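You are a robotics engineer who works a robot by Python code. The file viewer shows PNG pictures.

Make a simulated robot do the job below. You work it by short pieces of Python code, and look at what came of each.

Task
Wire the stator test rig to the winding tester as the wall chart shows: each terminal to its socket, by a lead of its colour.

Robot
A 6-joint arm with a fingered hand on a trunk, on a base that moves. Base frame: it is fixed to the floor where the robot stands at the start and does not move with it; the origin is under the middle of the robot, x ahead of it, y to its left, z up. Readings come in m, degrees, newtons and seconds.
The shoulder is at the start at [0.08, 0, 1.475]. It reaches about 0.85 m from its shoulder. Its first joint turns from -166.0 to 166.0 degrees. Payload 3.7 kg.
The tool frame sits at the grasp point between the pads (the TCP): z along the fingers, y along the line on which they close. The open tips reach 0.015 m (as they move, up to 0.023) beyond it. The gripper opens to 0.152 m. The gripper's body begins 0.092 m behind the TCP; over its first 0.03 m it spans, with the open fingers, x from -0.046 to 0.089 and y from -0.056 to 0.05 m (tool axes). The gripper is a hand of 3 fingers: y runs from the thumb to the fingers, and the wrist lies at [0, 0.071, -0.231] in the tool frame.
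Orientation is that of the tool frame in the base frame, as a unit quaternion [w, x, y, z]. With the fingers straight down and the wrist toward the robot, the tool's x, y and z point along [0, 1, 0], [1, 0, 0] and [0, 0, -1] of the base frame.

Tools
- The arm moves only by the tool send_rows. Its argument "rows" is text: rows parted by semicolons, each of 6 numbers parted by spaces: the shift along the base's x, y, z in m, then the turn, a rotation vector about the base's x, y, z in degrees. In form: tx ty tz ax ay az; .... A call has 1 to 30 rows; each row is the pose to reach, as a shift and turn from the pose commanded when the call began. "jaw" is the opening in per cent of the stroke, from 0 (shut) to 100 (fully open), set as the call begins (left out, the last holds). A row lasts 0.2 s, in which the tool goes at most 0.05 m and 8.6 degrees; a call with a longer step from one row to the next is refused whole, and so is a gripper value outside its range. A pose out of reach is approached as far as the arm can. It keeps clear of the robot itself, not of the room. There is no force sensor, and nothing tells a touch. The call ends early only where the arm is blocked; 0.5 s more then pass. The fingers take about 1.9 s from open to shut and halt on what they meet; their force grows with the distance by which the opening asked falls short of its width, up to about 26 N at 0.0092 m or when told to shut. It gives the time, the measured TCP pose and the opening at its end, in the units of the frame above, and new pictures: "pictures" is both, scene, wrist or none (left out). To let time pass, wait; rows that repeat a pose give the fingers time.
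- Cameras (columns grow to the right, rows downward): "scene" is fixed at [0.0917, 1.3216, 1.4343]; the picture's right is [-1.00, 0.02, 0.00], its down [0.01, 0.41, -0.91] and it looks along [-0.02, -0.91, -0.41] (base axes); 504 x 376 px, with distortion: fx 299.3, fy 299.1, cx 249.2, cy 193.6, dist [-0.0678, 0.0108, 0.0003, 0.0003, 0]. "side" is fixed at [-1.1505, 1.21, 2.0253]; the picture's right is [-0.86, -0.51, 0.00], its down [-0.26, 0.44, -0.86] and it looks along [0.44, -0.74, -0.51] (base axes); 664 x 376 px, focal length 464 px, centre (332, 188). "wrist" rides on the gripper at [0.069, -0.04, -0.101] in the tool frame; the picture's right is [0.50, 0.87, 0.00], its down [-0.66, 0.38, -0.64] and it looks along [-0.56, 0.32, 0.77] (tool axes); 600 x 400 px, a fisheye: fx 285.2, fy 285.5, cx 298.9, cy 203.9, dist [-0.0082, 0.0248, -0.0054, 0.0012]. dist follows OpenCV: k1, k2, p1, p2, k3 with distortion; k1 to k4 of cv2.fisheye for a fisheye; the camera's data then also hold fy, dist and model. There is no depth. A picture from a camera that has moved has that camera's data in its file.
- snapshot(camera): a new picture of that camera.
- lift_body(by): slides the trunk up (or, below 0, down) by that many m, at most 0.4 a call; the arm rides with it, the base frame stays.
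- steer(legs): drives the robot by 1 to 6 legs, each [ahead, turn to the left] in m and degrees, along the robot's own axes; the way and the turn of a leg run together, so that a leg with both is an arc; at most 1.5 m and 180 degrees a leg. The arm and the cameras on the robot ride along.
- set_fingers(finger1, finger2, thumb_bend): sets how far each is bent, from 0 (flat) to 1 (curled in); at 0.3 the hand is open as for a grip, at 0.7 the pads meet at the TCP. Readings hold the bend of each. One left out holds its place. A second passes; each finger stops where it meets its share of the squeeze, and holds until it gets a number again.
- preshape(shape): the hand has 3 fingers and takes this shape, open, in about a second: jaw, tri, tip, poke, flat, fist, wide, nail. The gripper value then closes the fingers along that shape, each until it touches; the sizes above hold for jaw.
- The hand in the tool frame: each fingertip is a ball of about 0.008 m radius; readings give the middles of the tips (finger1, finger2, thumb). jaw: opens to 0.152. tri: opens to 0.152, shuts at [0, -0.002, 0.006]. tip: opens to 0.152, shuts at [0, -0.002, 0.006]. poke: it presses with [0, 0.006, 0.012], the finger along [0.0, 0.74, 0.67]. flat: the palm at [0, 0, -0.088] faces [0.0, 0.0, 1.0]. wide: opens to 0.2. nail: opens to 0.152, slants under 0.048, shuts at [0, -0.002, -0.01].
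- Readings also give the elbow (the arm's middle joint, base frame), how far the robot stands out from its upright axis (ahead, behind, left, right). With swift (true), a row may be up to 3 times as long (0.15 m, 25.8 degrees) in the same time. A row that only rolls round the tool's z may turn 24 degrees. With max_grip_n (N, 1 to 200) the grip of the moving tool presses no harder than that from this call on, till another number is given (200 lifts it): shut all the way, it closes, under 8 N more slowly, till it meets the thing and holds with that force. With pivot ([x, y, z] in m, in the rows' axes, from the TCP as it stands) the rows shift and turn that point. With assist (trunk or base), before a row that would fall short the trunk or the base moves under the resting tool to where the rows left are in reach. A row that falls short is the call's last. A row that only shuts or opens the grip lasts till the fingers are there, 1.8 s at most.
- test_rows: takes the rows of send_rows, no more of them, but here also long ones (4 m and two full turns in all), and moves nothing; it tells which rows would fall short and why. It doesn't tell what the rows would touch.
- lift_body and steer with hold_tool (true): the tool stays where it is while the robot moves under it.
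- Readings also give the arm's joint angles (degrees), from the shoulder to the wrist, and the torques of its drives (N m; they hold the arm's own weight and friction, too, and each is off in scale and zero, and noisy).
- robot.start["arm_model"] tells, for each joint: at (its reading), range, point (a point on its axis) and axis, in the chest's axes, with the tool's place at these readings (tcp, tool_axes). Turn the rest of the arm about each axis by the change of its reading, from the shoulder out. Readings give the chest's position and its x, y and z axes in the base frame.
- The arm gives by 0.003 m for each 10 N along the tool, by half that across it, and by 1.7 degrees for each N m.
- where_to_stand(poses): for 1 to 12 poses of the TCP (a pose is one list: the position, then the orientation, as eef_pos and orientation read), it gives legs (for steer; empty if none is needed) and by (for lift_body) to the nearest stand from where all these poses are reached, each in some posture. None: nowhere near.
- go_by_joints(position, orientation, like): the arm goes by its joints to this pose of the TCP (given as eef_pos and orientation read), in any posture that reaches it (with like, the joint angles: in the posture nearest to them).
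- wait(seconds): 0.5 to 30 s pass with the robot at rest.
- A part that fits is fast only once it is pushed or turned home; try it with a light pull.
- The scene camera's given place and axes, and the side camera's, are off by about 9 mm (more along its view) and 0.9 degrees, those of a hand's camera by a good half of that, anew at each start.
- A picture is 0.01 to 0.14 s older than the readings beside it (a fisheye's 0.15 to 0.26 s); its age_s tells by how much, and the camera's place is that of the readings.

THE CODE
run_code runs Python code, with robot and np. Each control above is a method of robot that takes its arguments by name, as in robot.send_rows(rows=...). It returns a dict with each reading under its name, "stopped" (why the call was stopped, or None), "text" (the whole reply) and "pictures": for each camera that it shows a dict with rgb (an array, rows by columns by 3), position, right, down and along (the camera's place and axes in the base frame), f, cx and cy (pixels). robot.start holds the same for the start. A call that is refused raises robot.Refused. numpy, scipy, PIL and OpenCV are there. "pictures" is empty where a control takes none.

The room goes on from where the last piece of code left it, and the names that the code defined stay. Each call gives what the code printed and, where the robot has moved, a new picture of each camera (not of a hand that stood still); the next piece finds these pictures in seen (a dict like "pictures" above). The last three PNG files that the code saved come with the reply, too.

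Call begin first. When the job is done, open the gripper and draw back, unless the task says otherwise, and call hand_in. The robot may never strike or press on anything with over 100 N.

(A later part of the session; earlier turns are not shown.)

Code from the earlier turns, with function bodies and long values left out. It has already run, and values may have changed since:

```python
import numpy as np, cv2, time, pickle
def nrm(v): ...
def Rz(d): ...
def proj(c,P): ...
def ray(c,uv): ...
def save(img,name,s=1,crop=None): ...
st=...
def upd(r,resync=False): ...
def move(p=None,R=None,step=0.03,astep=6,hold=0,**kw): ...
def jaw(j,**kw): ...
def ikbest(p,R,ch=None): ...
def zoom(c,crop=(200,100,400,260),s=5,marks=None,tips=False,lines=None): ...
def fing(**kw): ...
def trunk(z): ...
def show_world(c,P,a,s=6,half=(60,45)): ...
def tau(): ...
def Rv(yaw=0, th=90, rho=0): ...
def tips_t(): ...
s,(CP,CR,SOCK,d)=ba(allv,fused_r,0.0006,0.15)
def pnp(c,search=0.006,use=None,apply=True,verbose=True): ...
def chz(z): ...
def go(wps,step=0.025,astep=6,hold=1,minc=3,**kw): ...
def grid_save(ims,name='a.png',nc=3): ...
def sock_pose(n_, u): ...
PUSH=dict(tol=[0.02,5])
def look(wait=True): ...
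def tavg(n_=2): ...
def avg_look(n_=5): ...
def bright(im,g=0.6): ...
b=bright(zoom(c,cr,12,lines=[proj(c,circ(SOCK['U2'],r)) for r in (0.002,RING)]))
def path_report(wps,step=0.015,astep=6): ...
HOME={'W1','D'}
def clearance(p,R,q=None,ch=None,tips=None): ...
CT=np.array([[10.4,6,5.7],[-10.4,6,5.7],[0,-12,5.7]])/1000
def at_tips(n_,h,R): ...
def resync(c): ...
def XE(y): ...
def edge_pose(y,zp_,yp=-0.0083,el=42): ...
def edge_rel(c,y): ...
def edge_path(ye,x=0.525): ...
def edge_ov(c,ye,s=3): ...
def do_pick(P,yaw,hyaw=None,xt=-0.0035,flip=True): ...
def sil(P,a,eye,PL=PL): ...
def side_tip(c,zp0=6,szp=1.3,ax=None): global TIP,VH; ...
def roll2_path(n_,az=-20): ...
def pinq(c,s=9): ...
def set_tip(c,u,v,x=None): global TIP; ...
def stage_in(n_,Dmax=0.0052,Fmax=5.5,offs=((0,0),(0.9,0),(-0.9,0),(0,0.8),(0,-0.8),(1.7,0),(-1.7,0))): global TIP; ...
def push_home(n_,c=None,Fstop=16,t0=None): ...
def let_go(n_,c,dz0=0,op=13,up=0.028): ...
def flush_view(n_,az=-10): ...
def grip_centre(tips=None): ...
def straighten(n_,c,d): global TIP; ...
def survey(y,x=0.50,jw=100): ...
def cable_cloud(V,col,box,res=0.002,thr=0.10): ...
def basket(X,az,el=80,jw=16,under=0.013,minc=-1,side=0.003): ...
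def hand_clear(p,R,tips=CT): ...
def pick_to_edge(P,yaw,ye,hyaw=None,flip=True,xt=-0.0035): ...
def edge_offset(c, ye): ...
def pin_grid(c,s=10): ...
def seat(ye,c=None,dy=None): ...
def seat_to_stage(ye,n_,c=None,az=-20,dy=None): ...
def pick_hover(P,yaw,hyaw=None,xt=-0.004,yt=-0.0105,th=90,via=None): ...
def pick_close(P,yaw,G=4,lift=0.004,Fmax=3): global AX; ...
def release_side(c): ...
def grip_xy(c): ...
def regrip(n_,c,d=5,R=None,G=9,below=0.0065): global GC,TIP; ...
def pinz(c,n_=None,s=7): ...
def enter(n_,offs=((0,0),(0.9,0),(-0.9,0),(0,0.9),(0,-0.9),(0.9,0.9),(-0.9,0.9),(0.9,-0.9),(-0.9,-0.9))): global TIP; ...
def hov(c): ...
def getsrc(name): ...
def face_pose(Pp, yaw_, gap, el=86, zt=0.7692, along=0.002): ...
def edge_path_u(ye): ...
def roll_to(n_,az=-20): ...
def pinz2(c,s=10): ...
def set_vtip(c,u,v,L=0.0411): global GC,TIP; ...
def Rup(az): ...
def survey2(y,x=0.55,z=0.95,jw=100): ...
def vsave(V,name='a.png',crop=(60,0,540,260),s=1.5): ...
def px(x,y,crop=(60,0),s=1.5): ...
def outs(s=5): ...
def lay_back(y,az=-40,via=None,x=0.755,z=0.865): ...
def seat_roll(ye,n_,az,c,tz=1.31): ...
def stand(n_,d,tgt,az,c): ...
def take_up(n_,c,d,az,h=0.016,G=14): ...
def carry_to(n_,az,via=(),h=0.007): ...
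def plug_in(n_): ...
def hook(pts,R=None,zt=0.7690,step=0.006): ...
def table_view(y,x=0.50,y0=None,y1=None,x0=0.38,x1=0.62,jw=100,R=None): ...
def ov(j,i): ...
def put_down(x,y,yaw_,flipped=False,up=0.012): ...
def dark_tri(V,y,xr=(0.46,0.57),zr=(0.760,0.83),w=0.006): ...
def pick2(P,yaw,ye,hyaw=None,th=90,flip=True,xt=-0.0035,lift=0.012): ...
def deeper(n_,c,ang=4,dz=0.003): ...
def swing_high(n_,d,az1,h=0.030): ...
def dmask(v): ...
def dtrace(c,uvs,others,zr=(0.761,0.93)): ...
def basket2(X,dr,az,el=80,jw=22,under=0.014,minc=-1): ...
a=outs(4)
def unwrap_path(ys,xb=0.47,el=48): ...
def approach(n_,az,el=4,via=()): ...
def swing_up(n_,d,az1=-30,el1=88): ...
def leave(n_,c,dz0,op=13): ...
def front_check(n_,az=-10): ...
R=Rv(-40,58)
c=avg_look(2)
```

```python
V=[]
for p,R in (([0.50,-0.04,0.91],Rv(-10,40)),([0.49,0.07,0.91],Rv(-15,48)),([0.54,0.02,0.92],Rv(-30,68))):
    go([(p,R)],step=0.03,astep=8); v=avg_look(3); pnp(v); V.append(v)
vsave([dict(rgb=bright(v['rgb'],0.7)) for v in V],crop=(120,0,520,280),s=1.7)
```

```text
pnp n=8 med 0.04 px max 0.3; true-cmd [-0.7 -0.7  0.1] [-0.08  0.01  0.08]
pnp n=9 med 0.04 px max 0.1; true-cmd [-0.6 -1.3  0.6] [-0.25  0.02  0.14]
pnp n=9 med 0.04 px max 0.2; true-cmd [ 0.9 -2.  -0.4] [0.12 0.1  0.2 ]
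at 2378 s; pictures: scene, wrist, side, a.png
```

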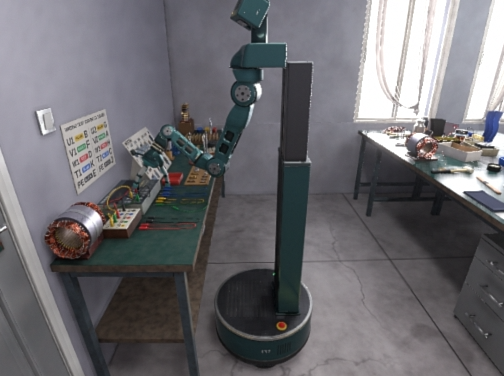

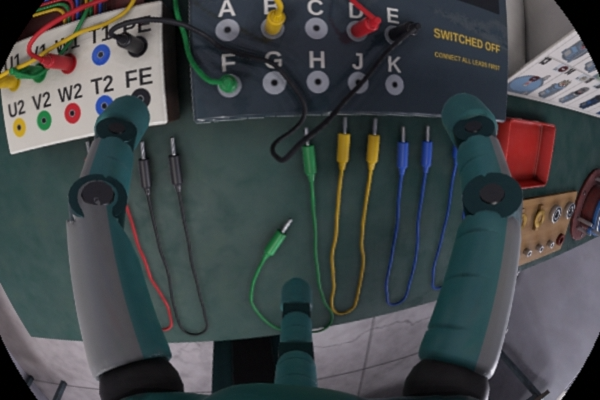

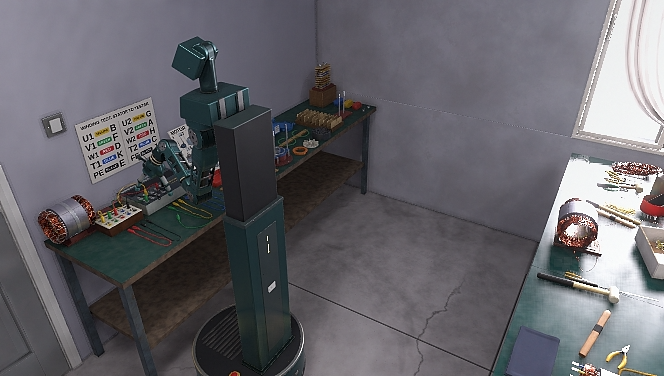

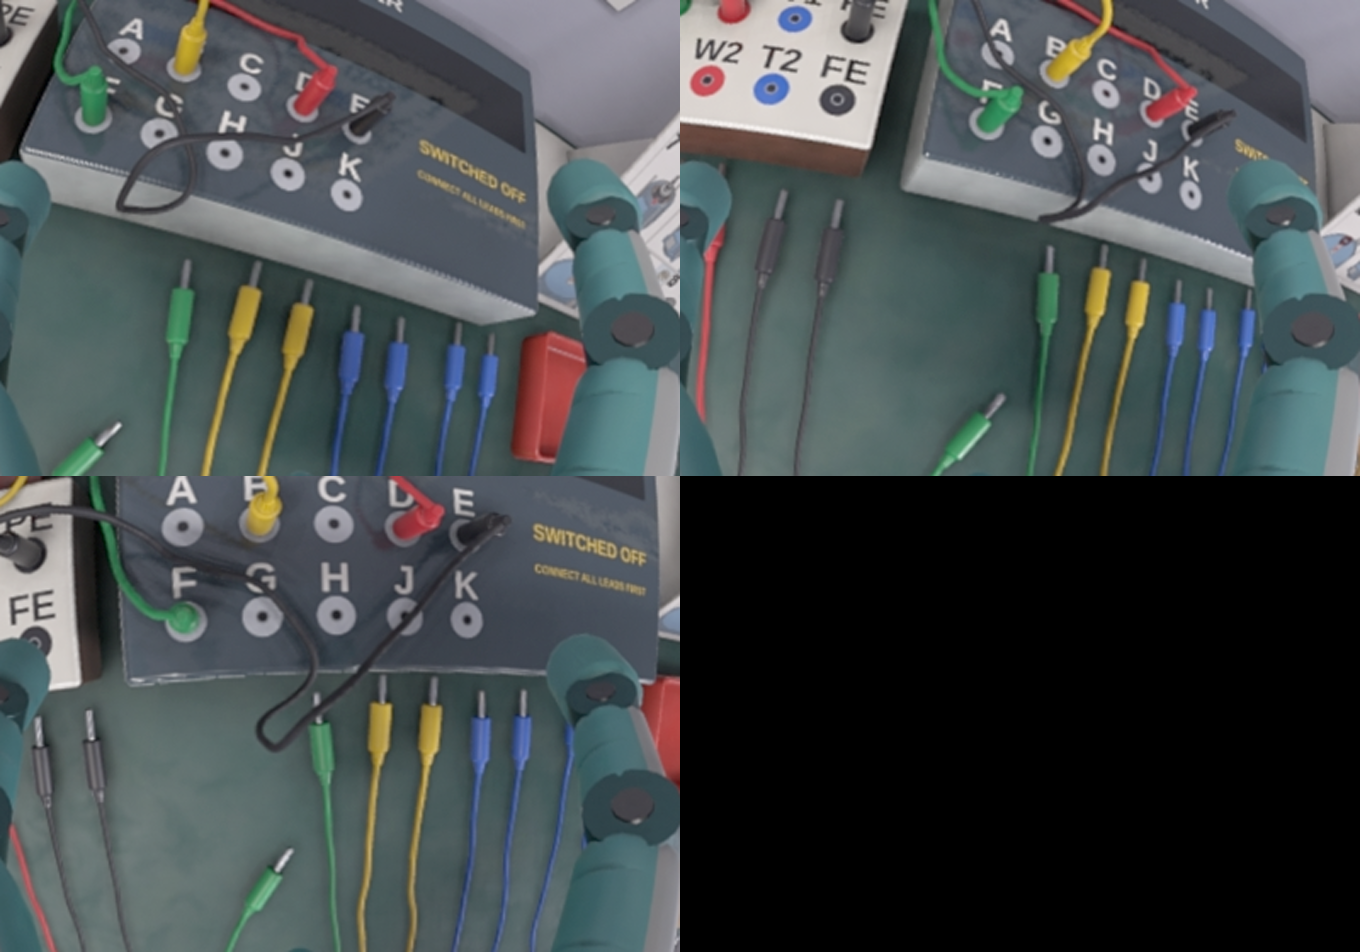

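```python
dtrace(V[0],[px(x,y,(120,0),1.7) for x,y in [(250,135),(200,137),(165,146),(138,170),(124,195),(121,208),(145,210),(172,207),(190,190),(192,160),(180,112)]],V[1:])
def tri(vs,uvs):
    A=np.zeros((3,3)); b=np.zeros(3)
    for v,uv in zip(vs,uvs):
        dd=nrm(ray(v,uv)[0]); M=np.eye(3)-np.outer(dd,dd); A+=M; b+=M@v['position']
    X=np.linalg.solve(A,b); return X.round(4),[np.round(proj(v,X)[0]-uv,1).tolist() for v,uv in zip(vs,uvs)]
print(tri(V,[px(121,208,(120,0),1.7),px(361,218,(120,0),1.7),px(261,255,(120,0),1.7)]))
print(tri(V,[px(130,180,(120,0),1.7),px(385,216,(120,0),1.7),px(275,272,(120,0),1.7)]))
```

```text
[267.  79.] [([0.583, -0.0228, 0.8681], 0.27)]
[238.  81.] [([0.5683, -0.0036, 0.8793], 0.28)]
[217.  86.] [([0.5605, 0.0073, 0.8799], 0.29)]
[201. 100.] [([0.5519, 0.0141, 0.8735], 0.29)]
[193. 115.] [([0.5483, 0.0174, 0.8567], 0.36)]
[191. 122.] [([0.5507, 0.0186, 0.8362], 0.39)]
[205. 124.] [([0.5576, 0.0087, 0.8233], 0.31)]
[221. 122.] [([0.5647, -0.0031, 0.8176], 0.31)]
[232. 112.] [([0.5758, -0.0092, 0.8173], 0.18)]
[233.  94.] [([0.5906, -0.006, 0.8196], 0.11), ([0.5664, -0.0039, 0.8644], 0.1)]
[226.  66.] [([0.6114, 0.007, 0.826], 0.19)]
(array([0.5503, 0.0188, 0.8371]), [[-0.4, -0.0], [1.0, 1.0], [-0.9, -0.9]])
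(array([0.5487, 0.0172, 0.8623]), [[-2.7, 4.9], [4.4, -2.0], [-2.6, -2.0]])
at 2378 s; pictures: none, as the robot has not moved
```

```python
jaw(20); T_=np.array(st.r['fingertips']); X=np.array([0.549,0.018,0.851])
R=Rv(-30,20)@Rz(-60); nn=R@np.array([np.cos(np.radians(150)),np.sin(np.radians(150)),0])
p=X-R@[0,0,0.006-0.013]-nn*0.005
W=[(p-R[:,2]*0.06+[0,0,0.03],Rv(-25,30)@Rz(-45)),(p-R[:,2]*0.04,R),(p,R)]; path_report(W); print(p+T_@R.T)
go(W[:2],step=0.025,minc=0); go(W[2:],step=0.008,minc=0); c=look(); ims=[zoom(c,(180,90,420,290),2,marks=proj(c,X))]
jaw(0,max_grip_n=5); c=look(); ims.append(zoom(c,(180,90,420,290),2)); print(tips_t())
go([([0.565,0.0,0.90],Rv(-30,32)@Rz(-30))],step=0.01); c=look(); ims.append(zoom(c,(180,90,420,290),2)); grid_save([bright(i,0.7) for i in ims])
```

```text
margins [19, 21, 25, 24, 31, 41] jump 6 (13.0, 'dist2', 'tester')
[[ 0.571   0.0226  0.8627]
 [ 0.551  -0.0009  0.8461]
 [ 0.5615  0.0296  0.8283]]
[[7.3, 3.5, 9.1], [-7.1, 4.0, 8.1], [0.1, -6.9, 9.2]]
at 2390 s; pictures: scene, wrist, side, a.png
```

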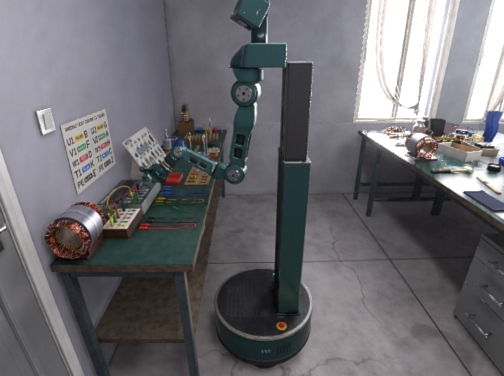

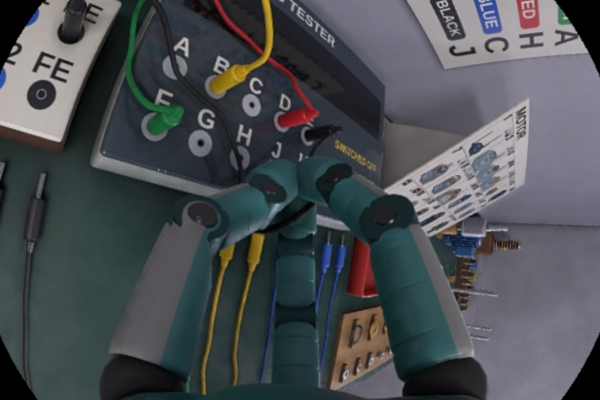

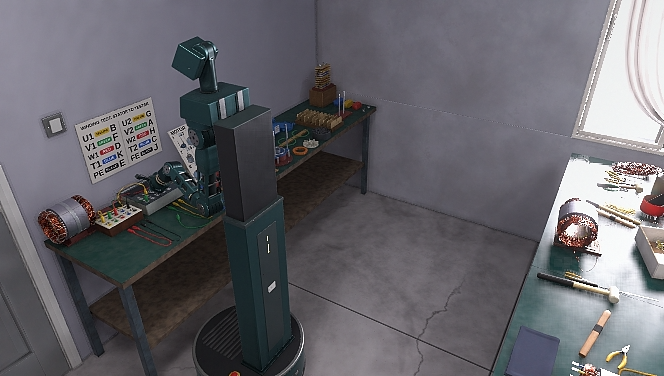

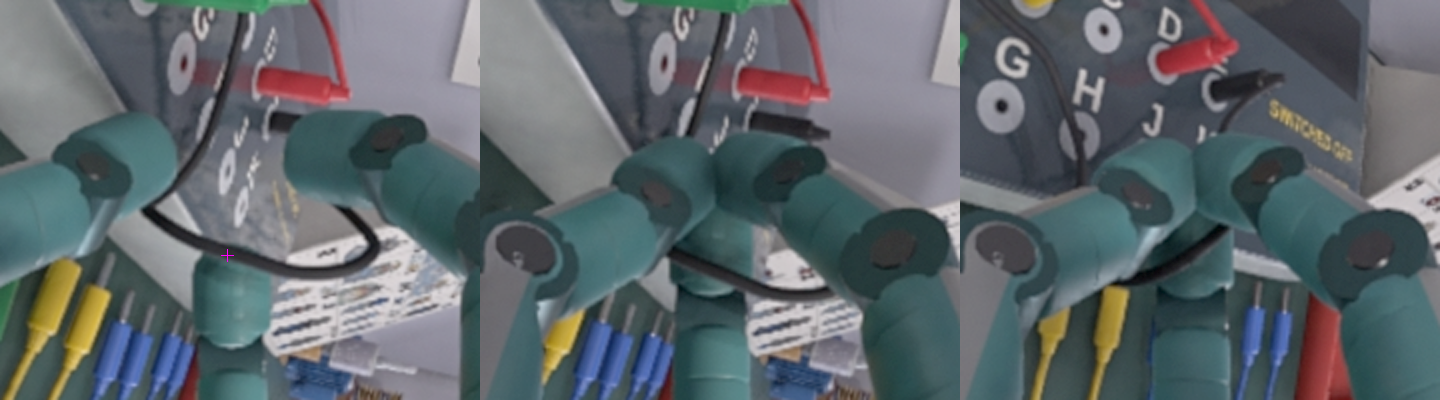

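```python
def steps(W,lim=0.002,**kw):
    d0=None
    for p,R in W:
        go([(p,R)],**kw); d=np.array(st.r['eef_pos'])-st.p if 'eef_pos' in st.r else None
        print(np.round(p,3),(d*1000).round(1))
        if d0 is None: d0=d
        if np.linalg.norm(d-d0)>lim+0.001: print('PULL'); return False
    return True
print([k for k in st.r if k not in('text','pictures')])
ok=steps([([0.58,-0.02,0.93],Rv(-35,48)),([0.60,-0.04,0.96],Rv(-40,55)),([0.63,-0.055,0.972],Rv(-40,58))],step=0.01); save(outs(5),'a.png')
```

```text
['stopped', 't', 'eef_pos', 'orientation', 'gripper_width', 'shape', 'bend', 'fingertips', 'joint angles', 'joint torques', 'elbow', 'trunk travel left (down, up)', 'robot x, y, heading', 'stands out', 'chest position', 'chest axes']
[ 0.58 -0.02  0.93] [-0.1 -3.2 -1.3]
[ 0.6  -0.04  0.96] [ 0.4 -1.4 -0.6]
[ 0.63  -0.055  0.972] [ 0.6 -0.8 -0.1]
at 2397 s; pictures: scene, wrist, side, a.png
```

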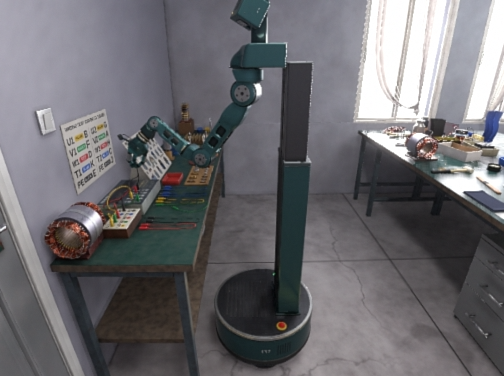

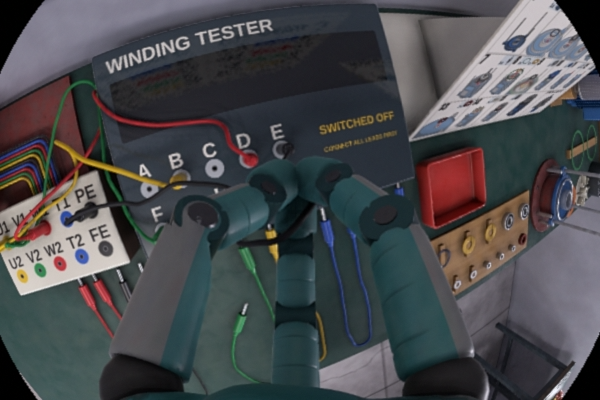

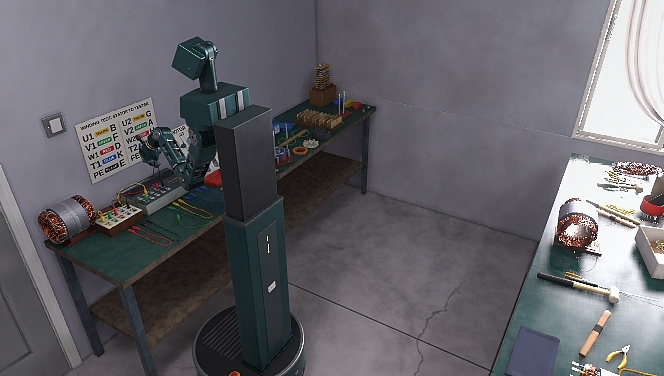

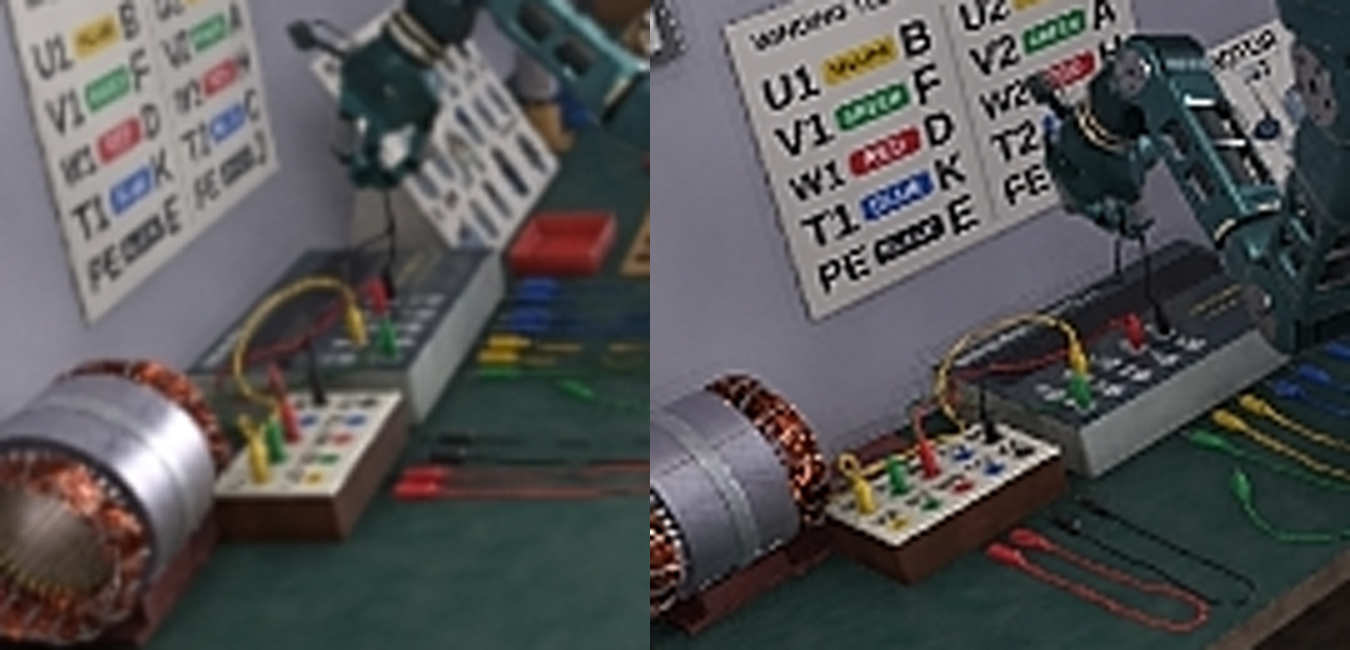

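```python
R=Rv(-40,58)
ok=steps([([0.68,-0.065,0.965],R),([0.72,-0.075,0.93],R),([0.75,-0.085,0.885],R),([0.76,-0.088,0.858],R)],step=0.012); c=look(); a=bright(c['rgb'],0.7); b=outs(4)
if ok: jaw(40); c=look()
save(np.hstack([a,bright(c['rgb'],0.7)]),'a.png'); save(b,'b.png')
```

```text
[ 0.68  -0.065  0.965] [-0.9 -1.9  0.4]
[ 0.72  -0.075  0.93 ] [-0.2 -1.1 -1.1]
[ 0.75  -0.085  0.885] [ 0.4 -2.7 -0.9]
Traceback (most recent call last):
  File "code299", line 2, in <module>
    ok=steps([([0.68,-0.065,0.965],R),([0.72,-0.075,0.93],R),([0.75,-0.085,0.885],R),([0.76,-0.088,0.858],R)],step=0.012); c=look(); a=bright(c['rgb'],0.7); b=outs(4)
  File "code298", line 4, in steps
    go([(p,R)],**kw); d=np.array(st.r['eef_pos'])-st.p if 'eef_pos' in st.r else None
    ~~^^^^^^^^^^^^^^
RuntimeError: path margin -99 jump 0
at 2403 s; pictures: scene, wrist, side
```

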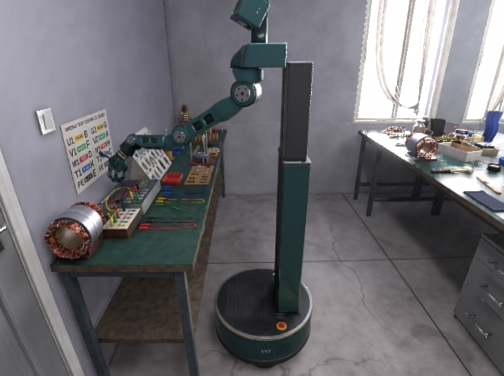

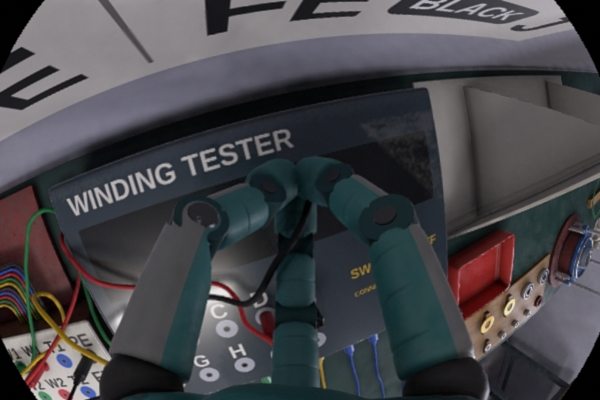

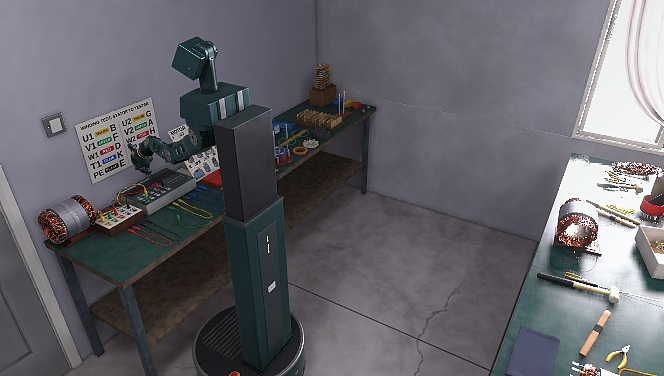

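```python
upd(robot.lift_body(by=-0.025),resync=True); print(st.p,clearance(st.p,st.R)); jaw(40); c=look(); a=bright(c['rgb'],0.7)
go([(st.p+[-0.005,0,0.04],st.R)],step=0.01); c=look(); save(np.hstack([a,bright(c['rgb'],0.7)]),'a.png'); save(outs(4),'b.png')
```

```text
[ 0.7493 -0.086   0.8599] (14.4, 'cam', 'wall')
at 2410 s; pictures: scene, wrist, side, a.png, b.png
```

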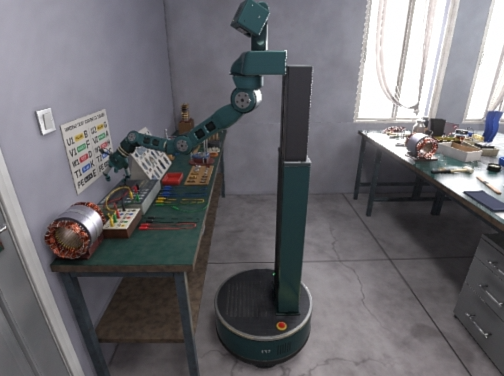

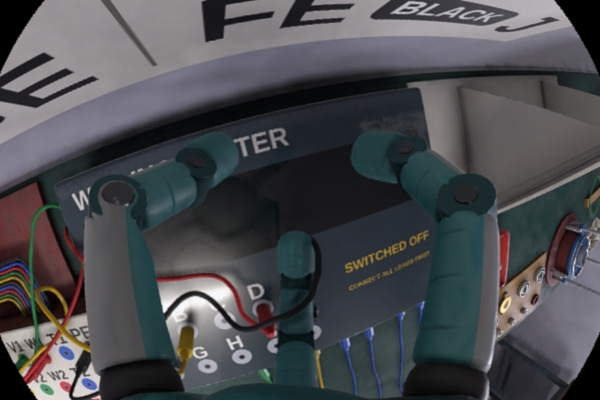

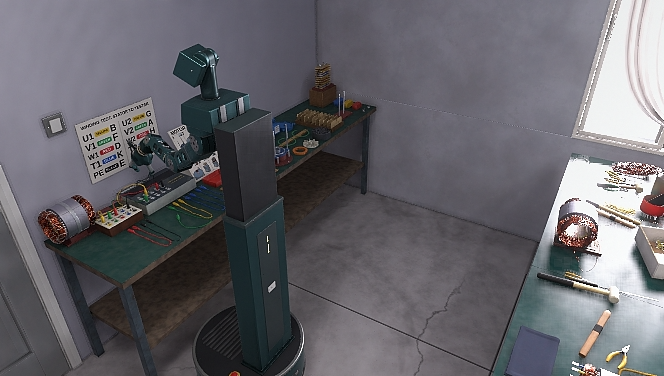

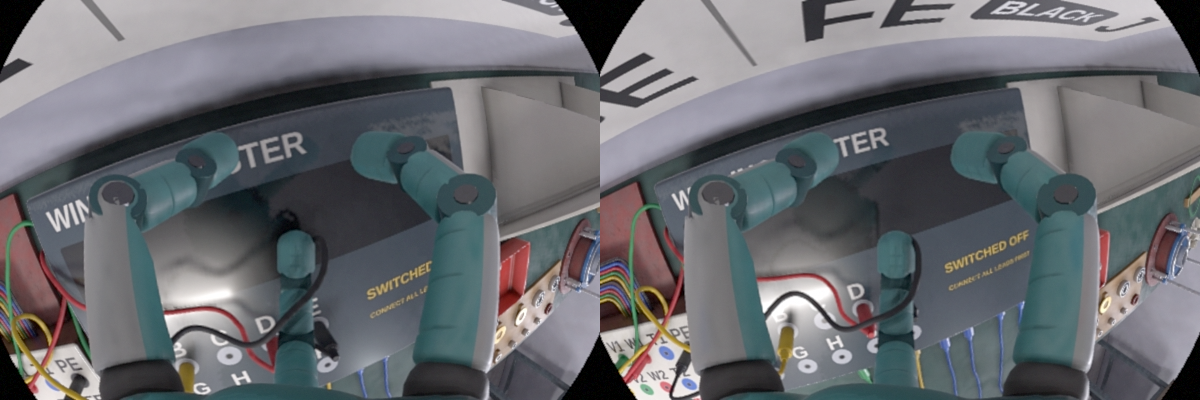

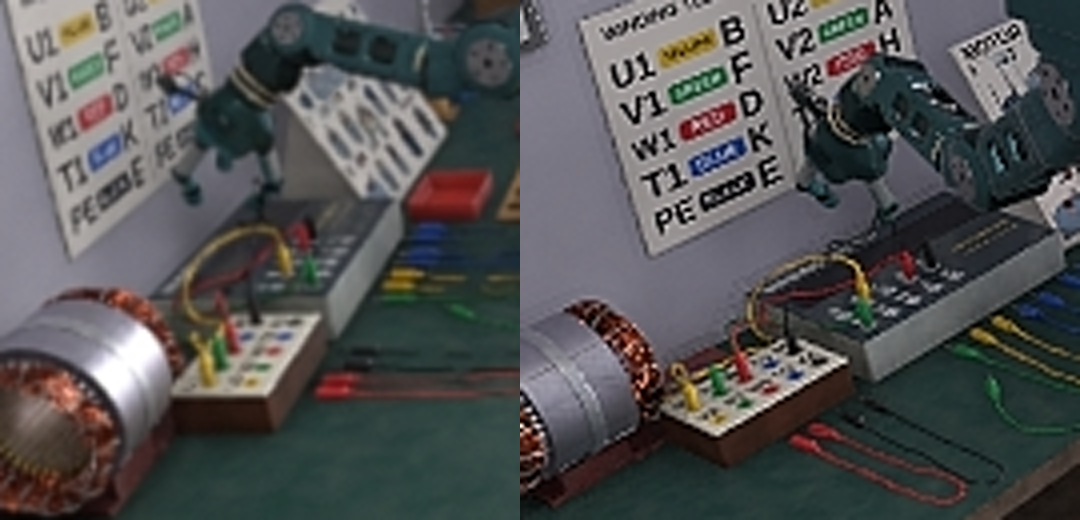

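```python
t=st.p+st.R@np.array(st.r['fingertips'][1]); print(t)
for az,el in ((-55,65),(-65,70),(-75,75)):
    R=Rv(az,el); p=np.array([0.70,-0.07,0.875])-R@[-0.06,0.035,0.01]; print(az,el,p.round(3),round(ikbest(p,R)[1]),clearance(p,R,tips=np.array([[.06,.035,.01],[-.06,.035,.01],[0,-.07,.01]])))
fing(finger2=0.36); c=look(); print(st.p+st.R@np.array(st.r['fingertips'][1])); save(bright(c['rgb'],0.7),'a.png')
```

```text
[ 0.7128 -0.085   0.8772]
-55 65 [ 0.757 -0.091  0.909] 24 (-12.6, 'dj2', 'wall')
-65 70 [ 0.754 -0.103  0.905] -99 (-17.1, 'dj2', 'wall')
-75 75 [ 0.748 -0.114  0.9  ] -99 (-16.6, 'dj2', 'wall')
[ 0.6945 -0.0838  0.865 ]
at 2411 s; pictures: scene, wrist, side, a.png
```

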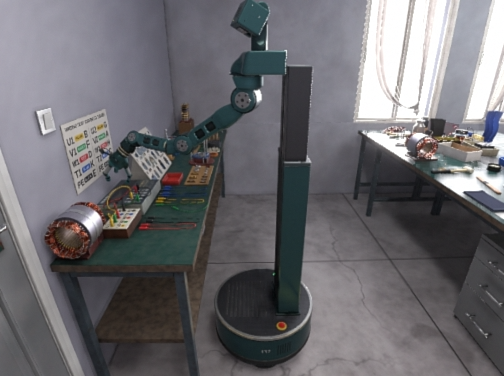

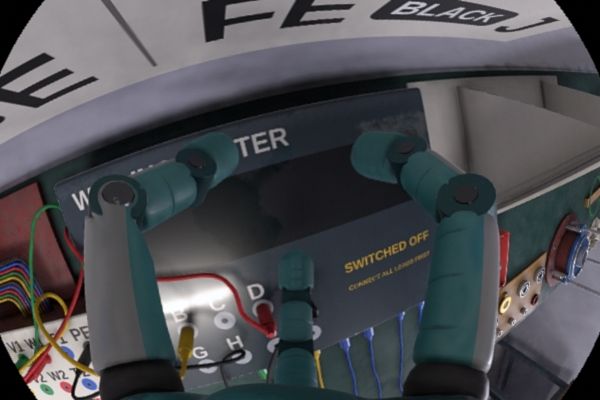

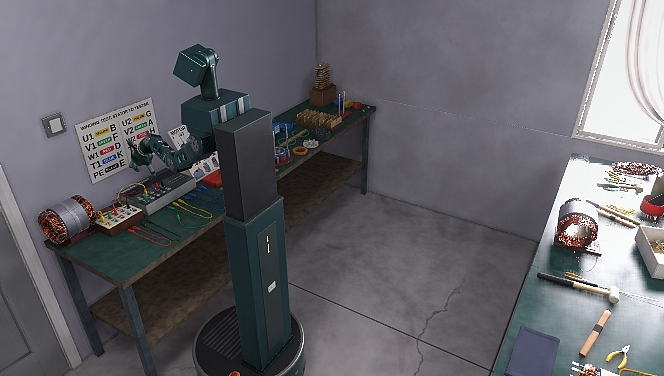

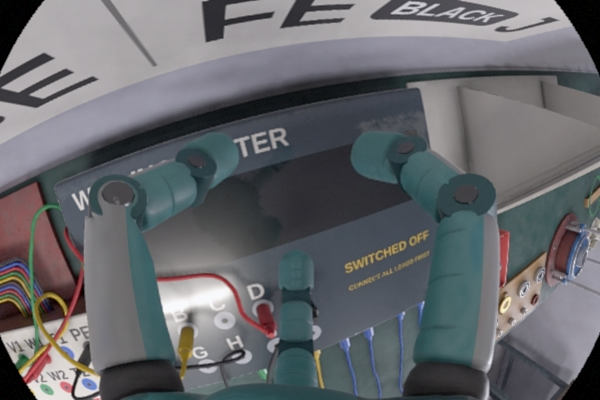

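```python
go([([0.72,-0.08,0.96],Rv(-38,58)),([0.64,-0.04,0.99],Rv(-28,55))],step=0.02); jaw(100); trunk(1.31)
V=[]
for p,R in (([0.57,0.03,0.96],Rv(-15,50)),([0.52,-0.05,0.92],Rv(-10,35)),([0.56,0.0,0.94],Rv(-32,68))):
    go([(p,R)],step=0.03,astep=8); v=avg_look(2); pnp(v); V.append(v)
vsave([dict(rgb=bright(v['rgb'],0.7)) for v in V],crop=(120,0,520,280),s=1.7)
```

```text
pnp n=7 med 0.03 px max 0.1; true-cmd [0.3 0.1 0.7] [-0.23  0.04  0.05]
pnp n=9 med 0.04 px max 0.1; true-cmd [-0.6  0.3  1.3] [-0.03 -0.03 -0.09]
pnp n=7 med 0.04 px max 0.2; true-cmd [-0.3 -0.1  1.5] [-0.38 -0.15 -0.08]
at 2422 s; pictures: scene, wrist, side, a.png
```

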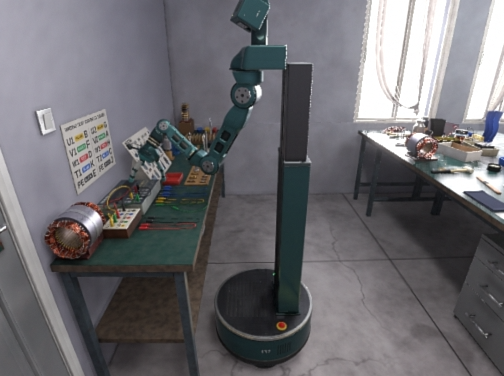

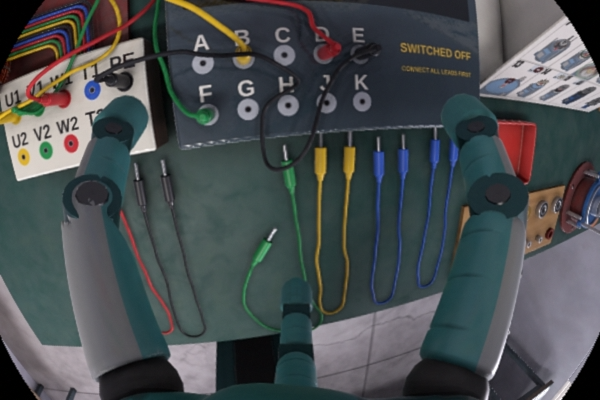

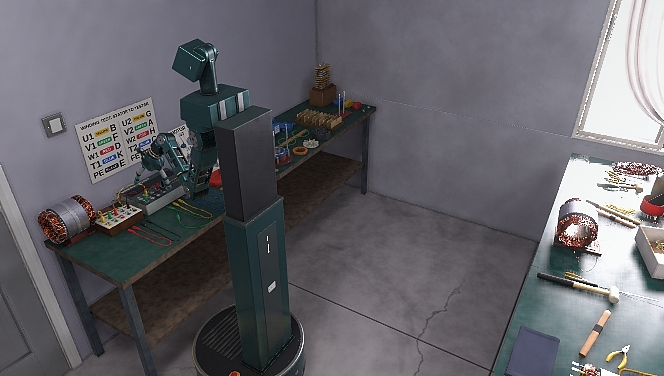

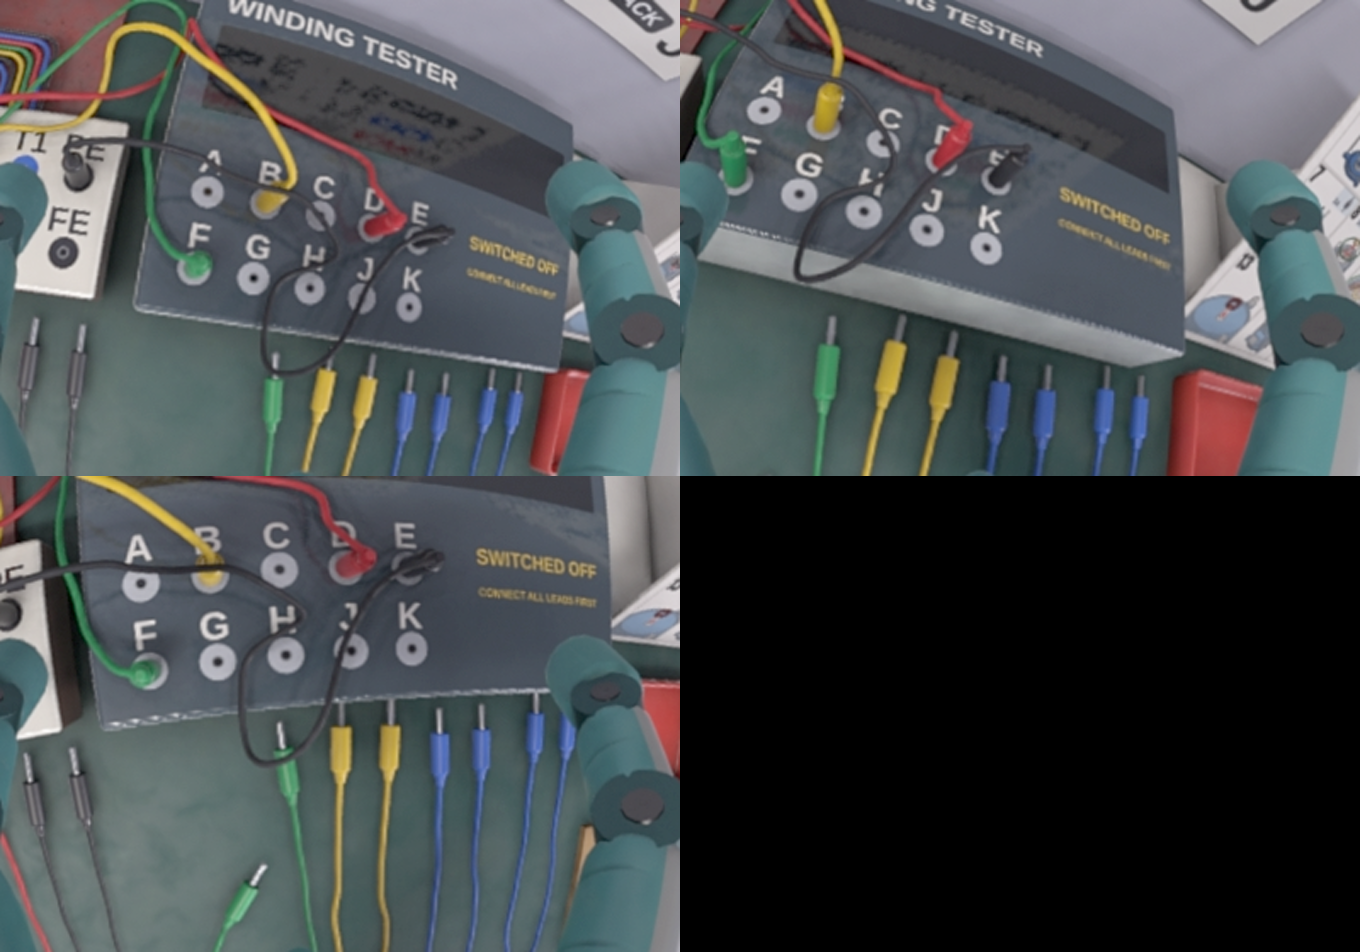

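```python
H0=set(HOME)
for n_ in ('PE','E'):
    HOME.discard(n_)
    for z in (1.16,1.22,1.28):
        o=[]
        for az in range(-120,50,15):
            R=Rv(az,90); p=SOCK[n_]+[0,0,0.021]-R@[0,0,0.006]; o.append('%d:%d'%(az,min(ikbest(p+[0,0,k],R,chz(z))[1] for k in (0,0.03))))
        print(n_,z,' '.join(o))
    print([ (az,clearance(SOCK[n_]+[0,0,0.021]-Rv(az,90)@[0,0,0.006],Rv(az,90),tips=CT)[0]) for az in range(-120,50,15)])
    HOME.update(H0)
```

```text
PE 1.16 -120:19 -105:7 -90:-4 -75:1 -60:14 -45:18 -30:13 -15:8 0:3 15:-1 30:-4 45:-99
PE 1.22 -120:24 -105:10 -90:-4 -75:3 -60:17 -45:26 -30:21 -15:15 0:10 15:5 30:-99 45:-99
PE 1.28 -120:28 -105:12 -90:-3 -75:4 -60:20 -45:35 -30:29 -15:23 0:19 15:-99 30:-99 45:-99
[(-120, 22.8), (-105, 23.5), (-90, 23.5), (-75, 23.5), (-60, 23.5), (-45, 23.5), (-30, 23.5), (-15, 23.5), (0, 22.8), (15, 23.5), (30, 23.5), (45, 23.5)]
E 1.16 -120:3 -105:-5 -90:7 -75:21 -60:20 -45:16 -30:11 -15:8 0:-99 15:-99 30:-99 45:-99
E 1.22 -120:4 -105:-5 -90:9 -75:24 -60:27 -45:23 -30:18 -15:-99 0:-99 15:-99 30:-99 45:-99
E 1.28 -120:6 -105:-5 -90:11 -75:28 -60:36 -45:31 -30:-99 -15:-99 0:-99 15:-99 30:-99 45:-99
[(-120, -1.9), (-105, 0.1), (-90, 4.8), (-75, 10.2), (-60, 14.6), (-45, 10.1), (-30, 4.7), (-15, 0.1), (0, -1.9), (15, 0.1), (30, 4.9), (45, 10.2)]
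at 2422 s; pictures: none, as the robot has not moved
```

```python
trunk(1.28); jaw(16); n='PE'
def tw_pose(n_,az,h=0.0): R=Rv(az,90); return SOCK[n_]+[0,0,0.021+h]-R@[0.001,0,0.006],R
HOME.discard(n)
go([([0.63,0.10,0.93],Rv(-55,80)),tw_pose(n,-70,0.05)],step=0.02); c=look(); pnp(c); resync(c)
go([tw_pose(n,-70)],step=0.008); c=look(); pnp(c); ims=[c['rgb']]
jaw(0,max_grip_n=7); t0=tavg(2)[0]; c=look(); pnp(c); x,r_,z=grip_xy(c); print((x-SOCK[n][:2])*1000,r_,tips_t()); ims.append(c['rgb'])
for az in (-50,-25,0):
    go([tw_pose(n,az)],astep=5,**PUSH); c=look(); print(az,(tau()-t0).round(2),tips_t()); ims.append(c['rgb'])
HOME.add(n); grid_save([bright(i,0.75) for i in ims],nc=3)
```

```text
pnp n=5 med 0.05 px max 0.1; true-cmd [ 1.3  1.  -0.2] [-0.03  0.04 -0.05]
pnp n=3 med 0.04 px max 0.1; true-cmd [-0.5  0.2  0.5] [-0.02  0.07 -0.05]
pnp n=4 med 0.09 px max 0.2; true-cmd [-0.3 -0.   0.5] [-0.11  0.03  0.02]
[-0.1587  1.6488] 0.012418481666676875 [[9.8, 6.2, 6.9], [-10.8, 6.3, 5.9], [-0.2, -13.1, 6.3]]
-50 [-0.04 -0.97 -0.45  0.19 -0.54  0.1 ] [[9.8, 6.2, 6.9], [-10.8, 6.3, 5.9], [-0.2, -13.1, 6.3]]
-25 [ 0.34 -0.16 -0.69  0.19 -0.82  0.1 ] [[9.8, 6.2, 6.9], [-10.8, 6.3, 5.9], [-0.4, -13.3, 6.7]]
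0 [ 0.58  0.85 -1.62  0.04 -1.12  0.22] [[9.8, 6.2, 6.9], [-10.8, 6.3, 5.9], [0.1, -12.6, 7.4]]
at 2441 s; pictures: scene, wrist, side, a.png
```

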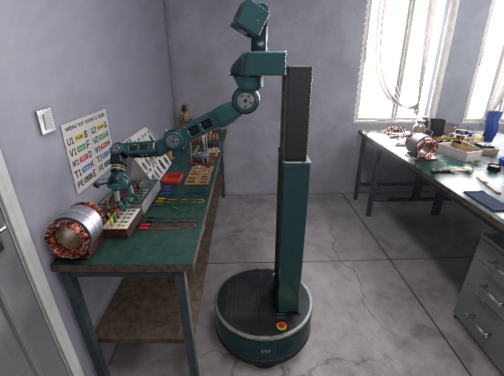

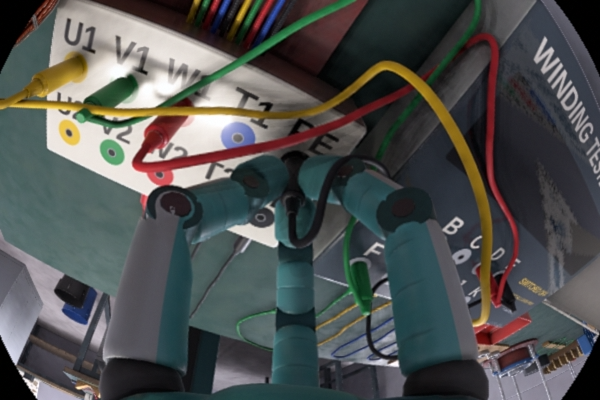

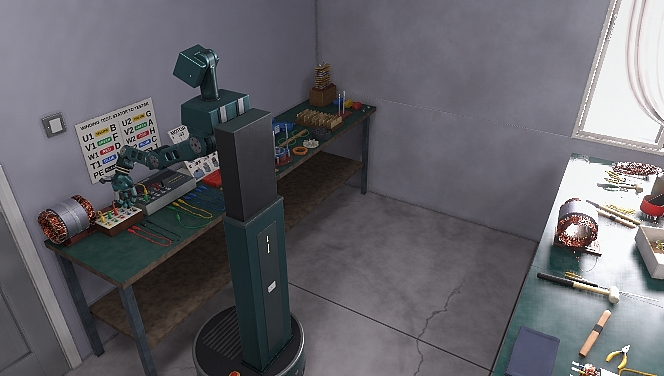

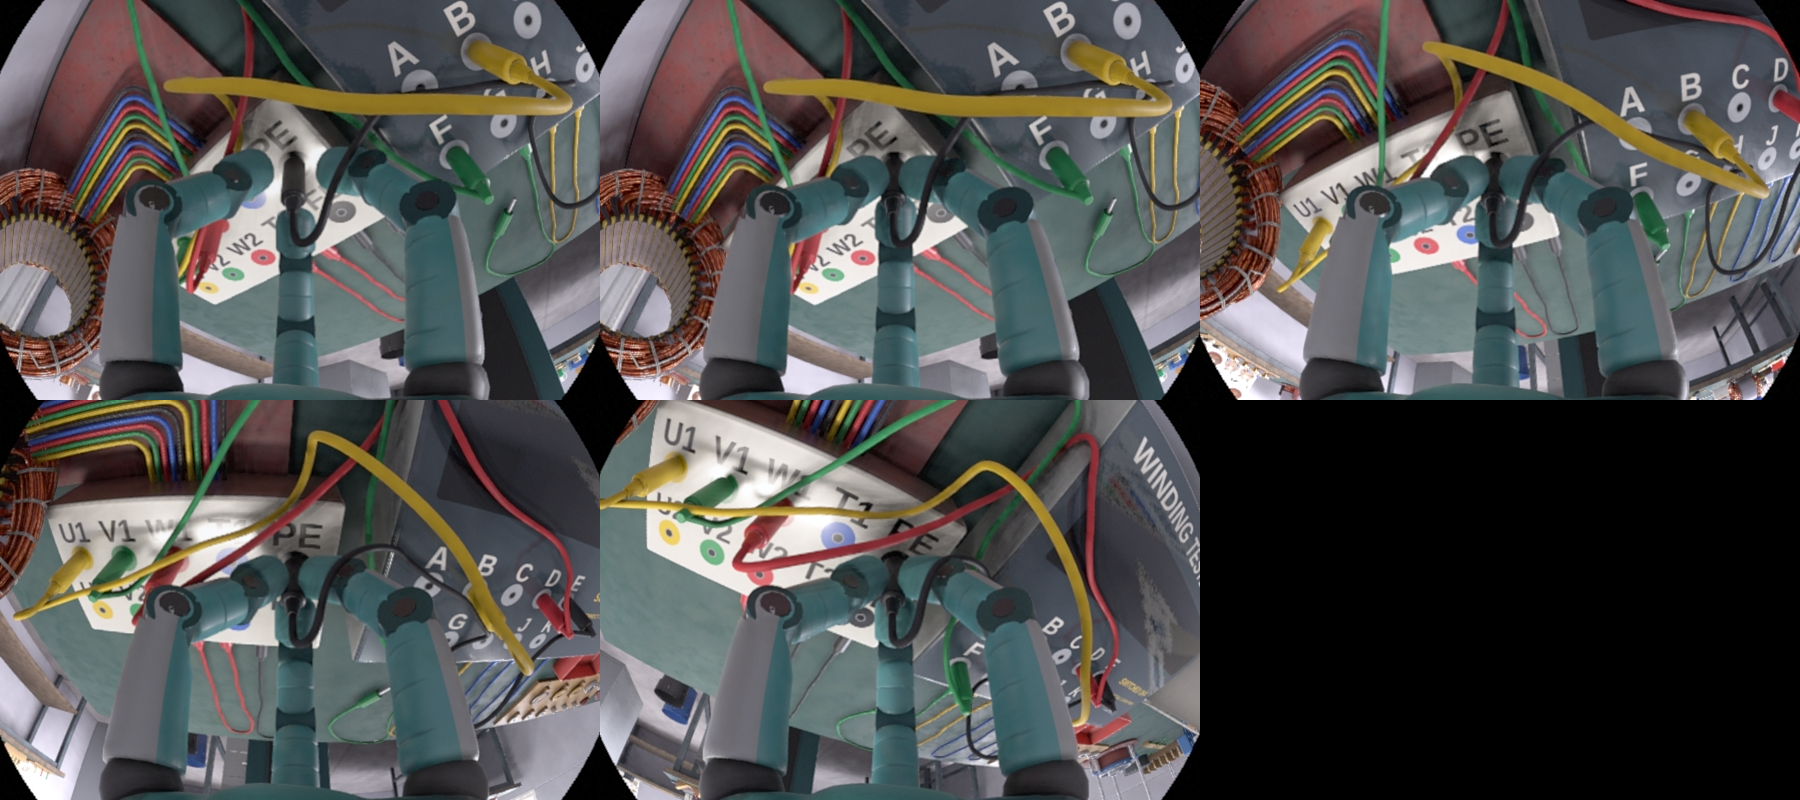

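```python
jaw(16); c=look(); ims=[c['rgb']]; HOME.discard(n); go([tw_pose(n,-5,0.025),tw_pose(n,-20,0.06)],step=0.008); HOME.add(n); c=look(); ims.append(c['rgb'])
go([([0.60,0.07,0.95],Rv(-25,65))],step=0.02); jaw(100); go([([0.57,0.03,0.96],Rv(-15,50))],step=0.02); c=look(); pnp(c)
grid_save([bright(i,0.75) for i in ims],'b.png',nc=2); save(bright(zoom(c,(60,0,540,260),2.5),0.75),'a.png')
```

```text
pnp n=8 med 0.03 px max 0.1; true-cmd [-1.2 -0.3  1.2] [ 0.27  0.36 -0.07]
at 2450 s; pictures: scene, wrist, side, b.png, a.png
```

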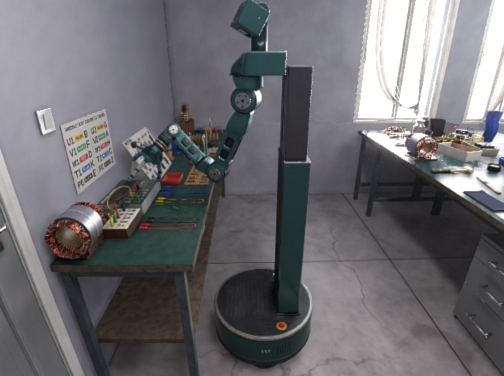

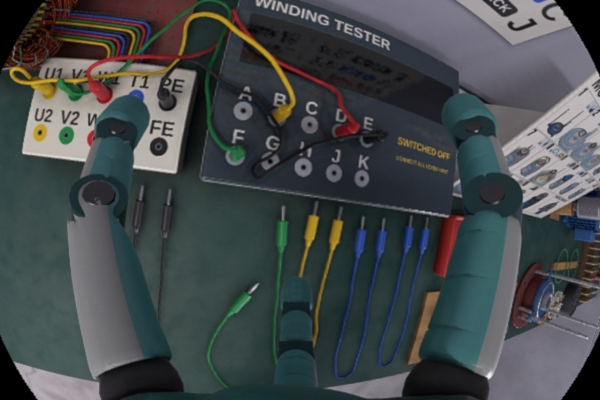

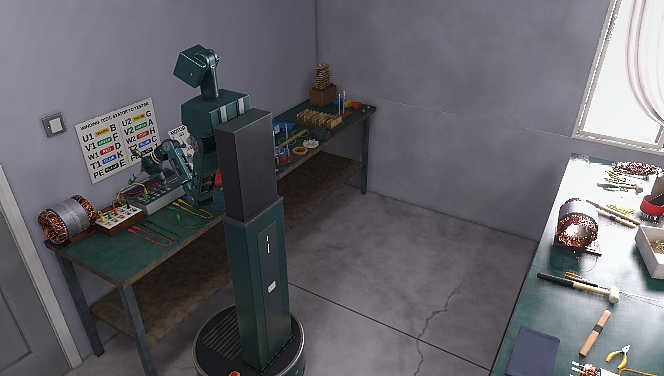

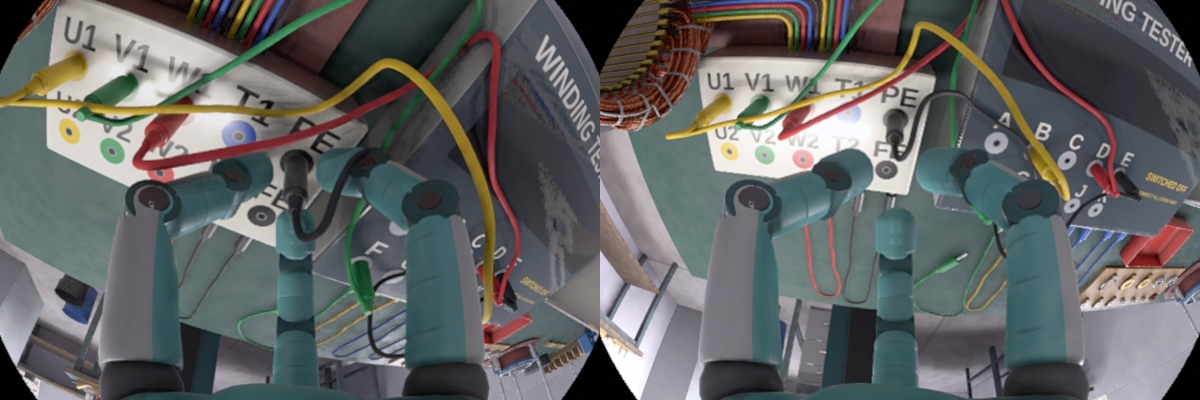

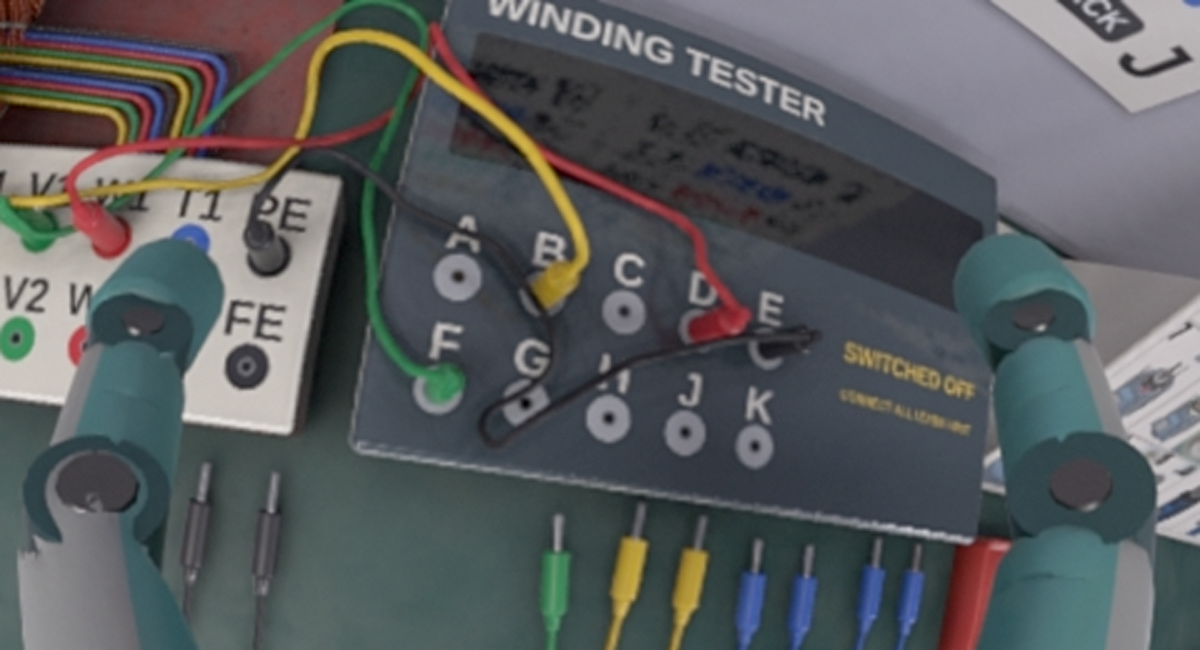

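```python
V=[]
for p,R in (([0.53,-0.04,0.92],Rv(-10,32)),([0.52,0.08,0.92],Rv(-15,42)),([0.56,0.02,0.94],Rv(-32,66))):
    go([(p,R)],step=0.03,astep=8); v=avg_look(3); pnp(v); V.append(v)
vsave([dict(rgb=bright(v['rgb'],0.7)) for v in V],crop=(120,0,520,280),s=1.7)
```

```text
pnp n=8 med 0.04 px max 0.1; true-cmd [-0.9 -0.3  0.6] [ 0.15 -0.07 -0.35]
pnp n=10 med 0.04 px max 0.2; true-cmd [-1.1  0.3  0. ] [ 0.07  0.11 -0.13]
pnp n=8 med 0.05 px max 0.1; true-cmd [-0.7 -0.1  0.2] [ 0.19 -0.07  0.17]
at 2456 s; pictures: scene, wrist, side, a.png
```

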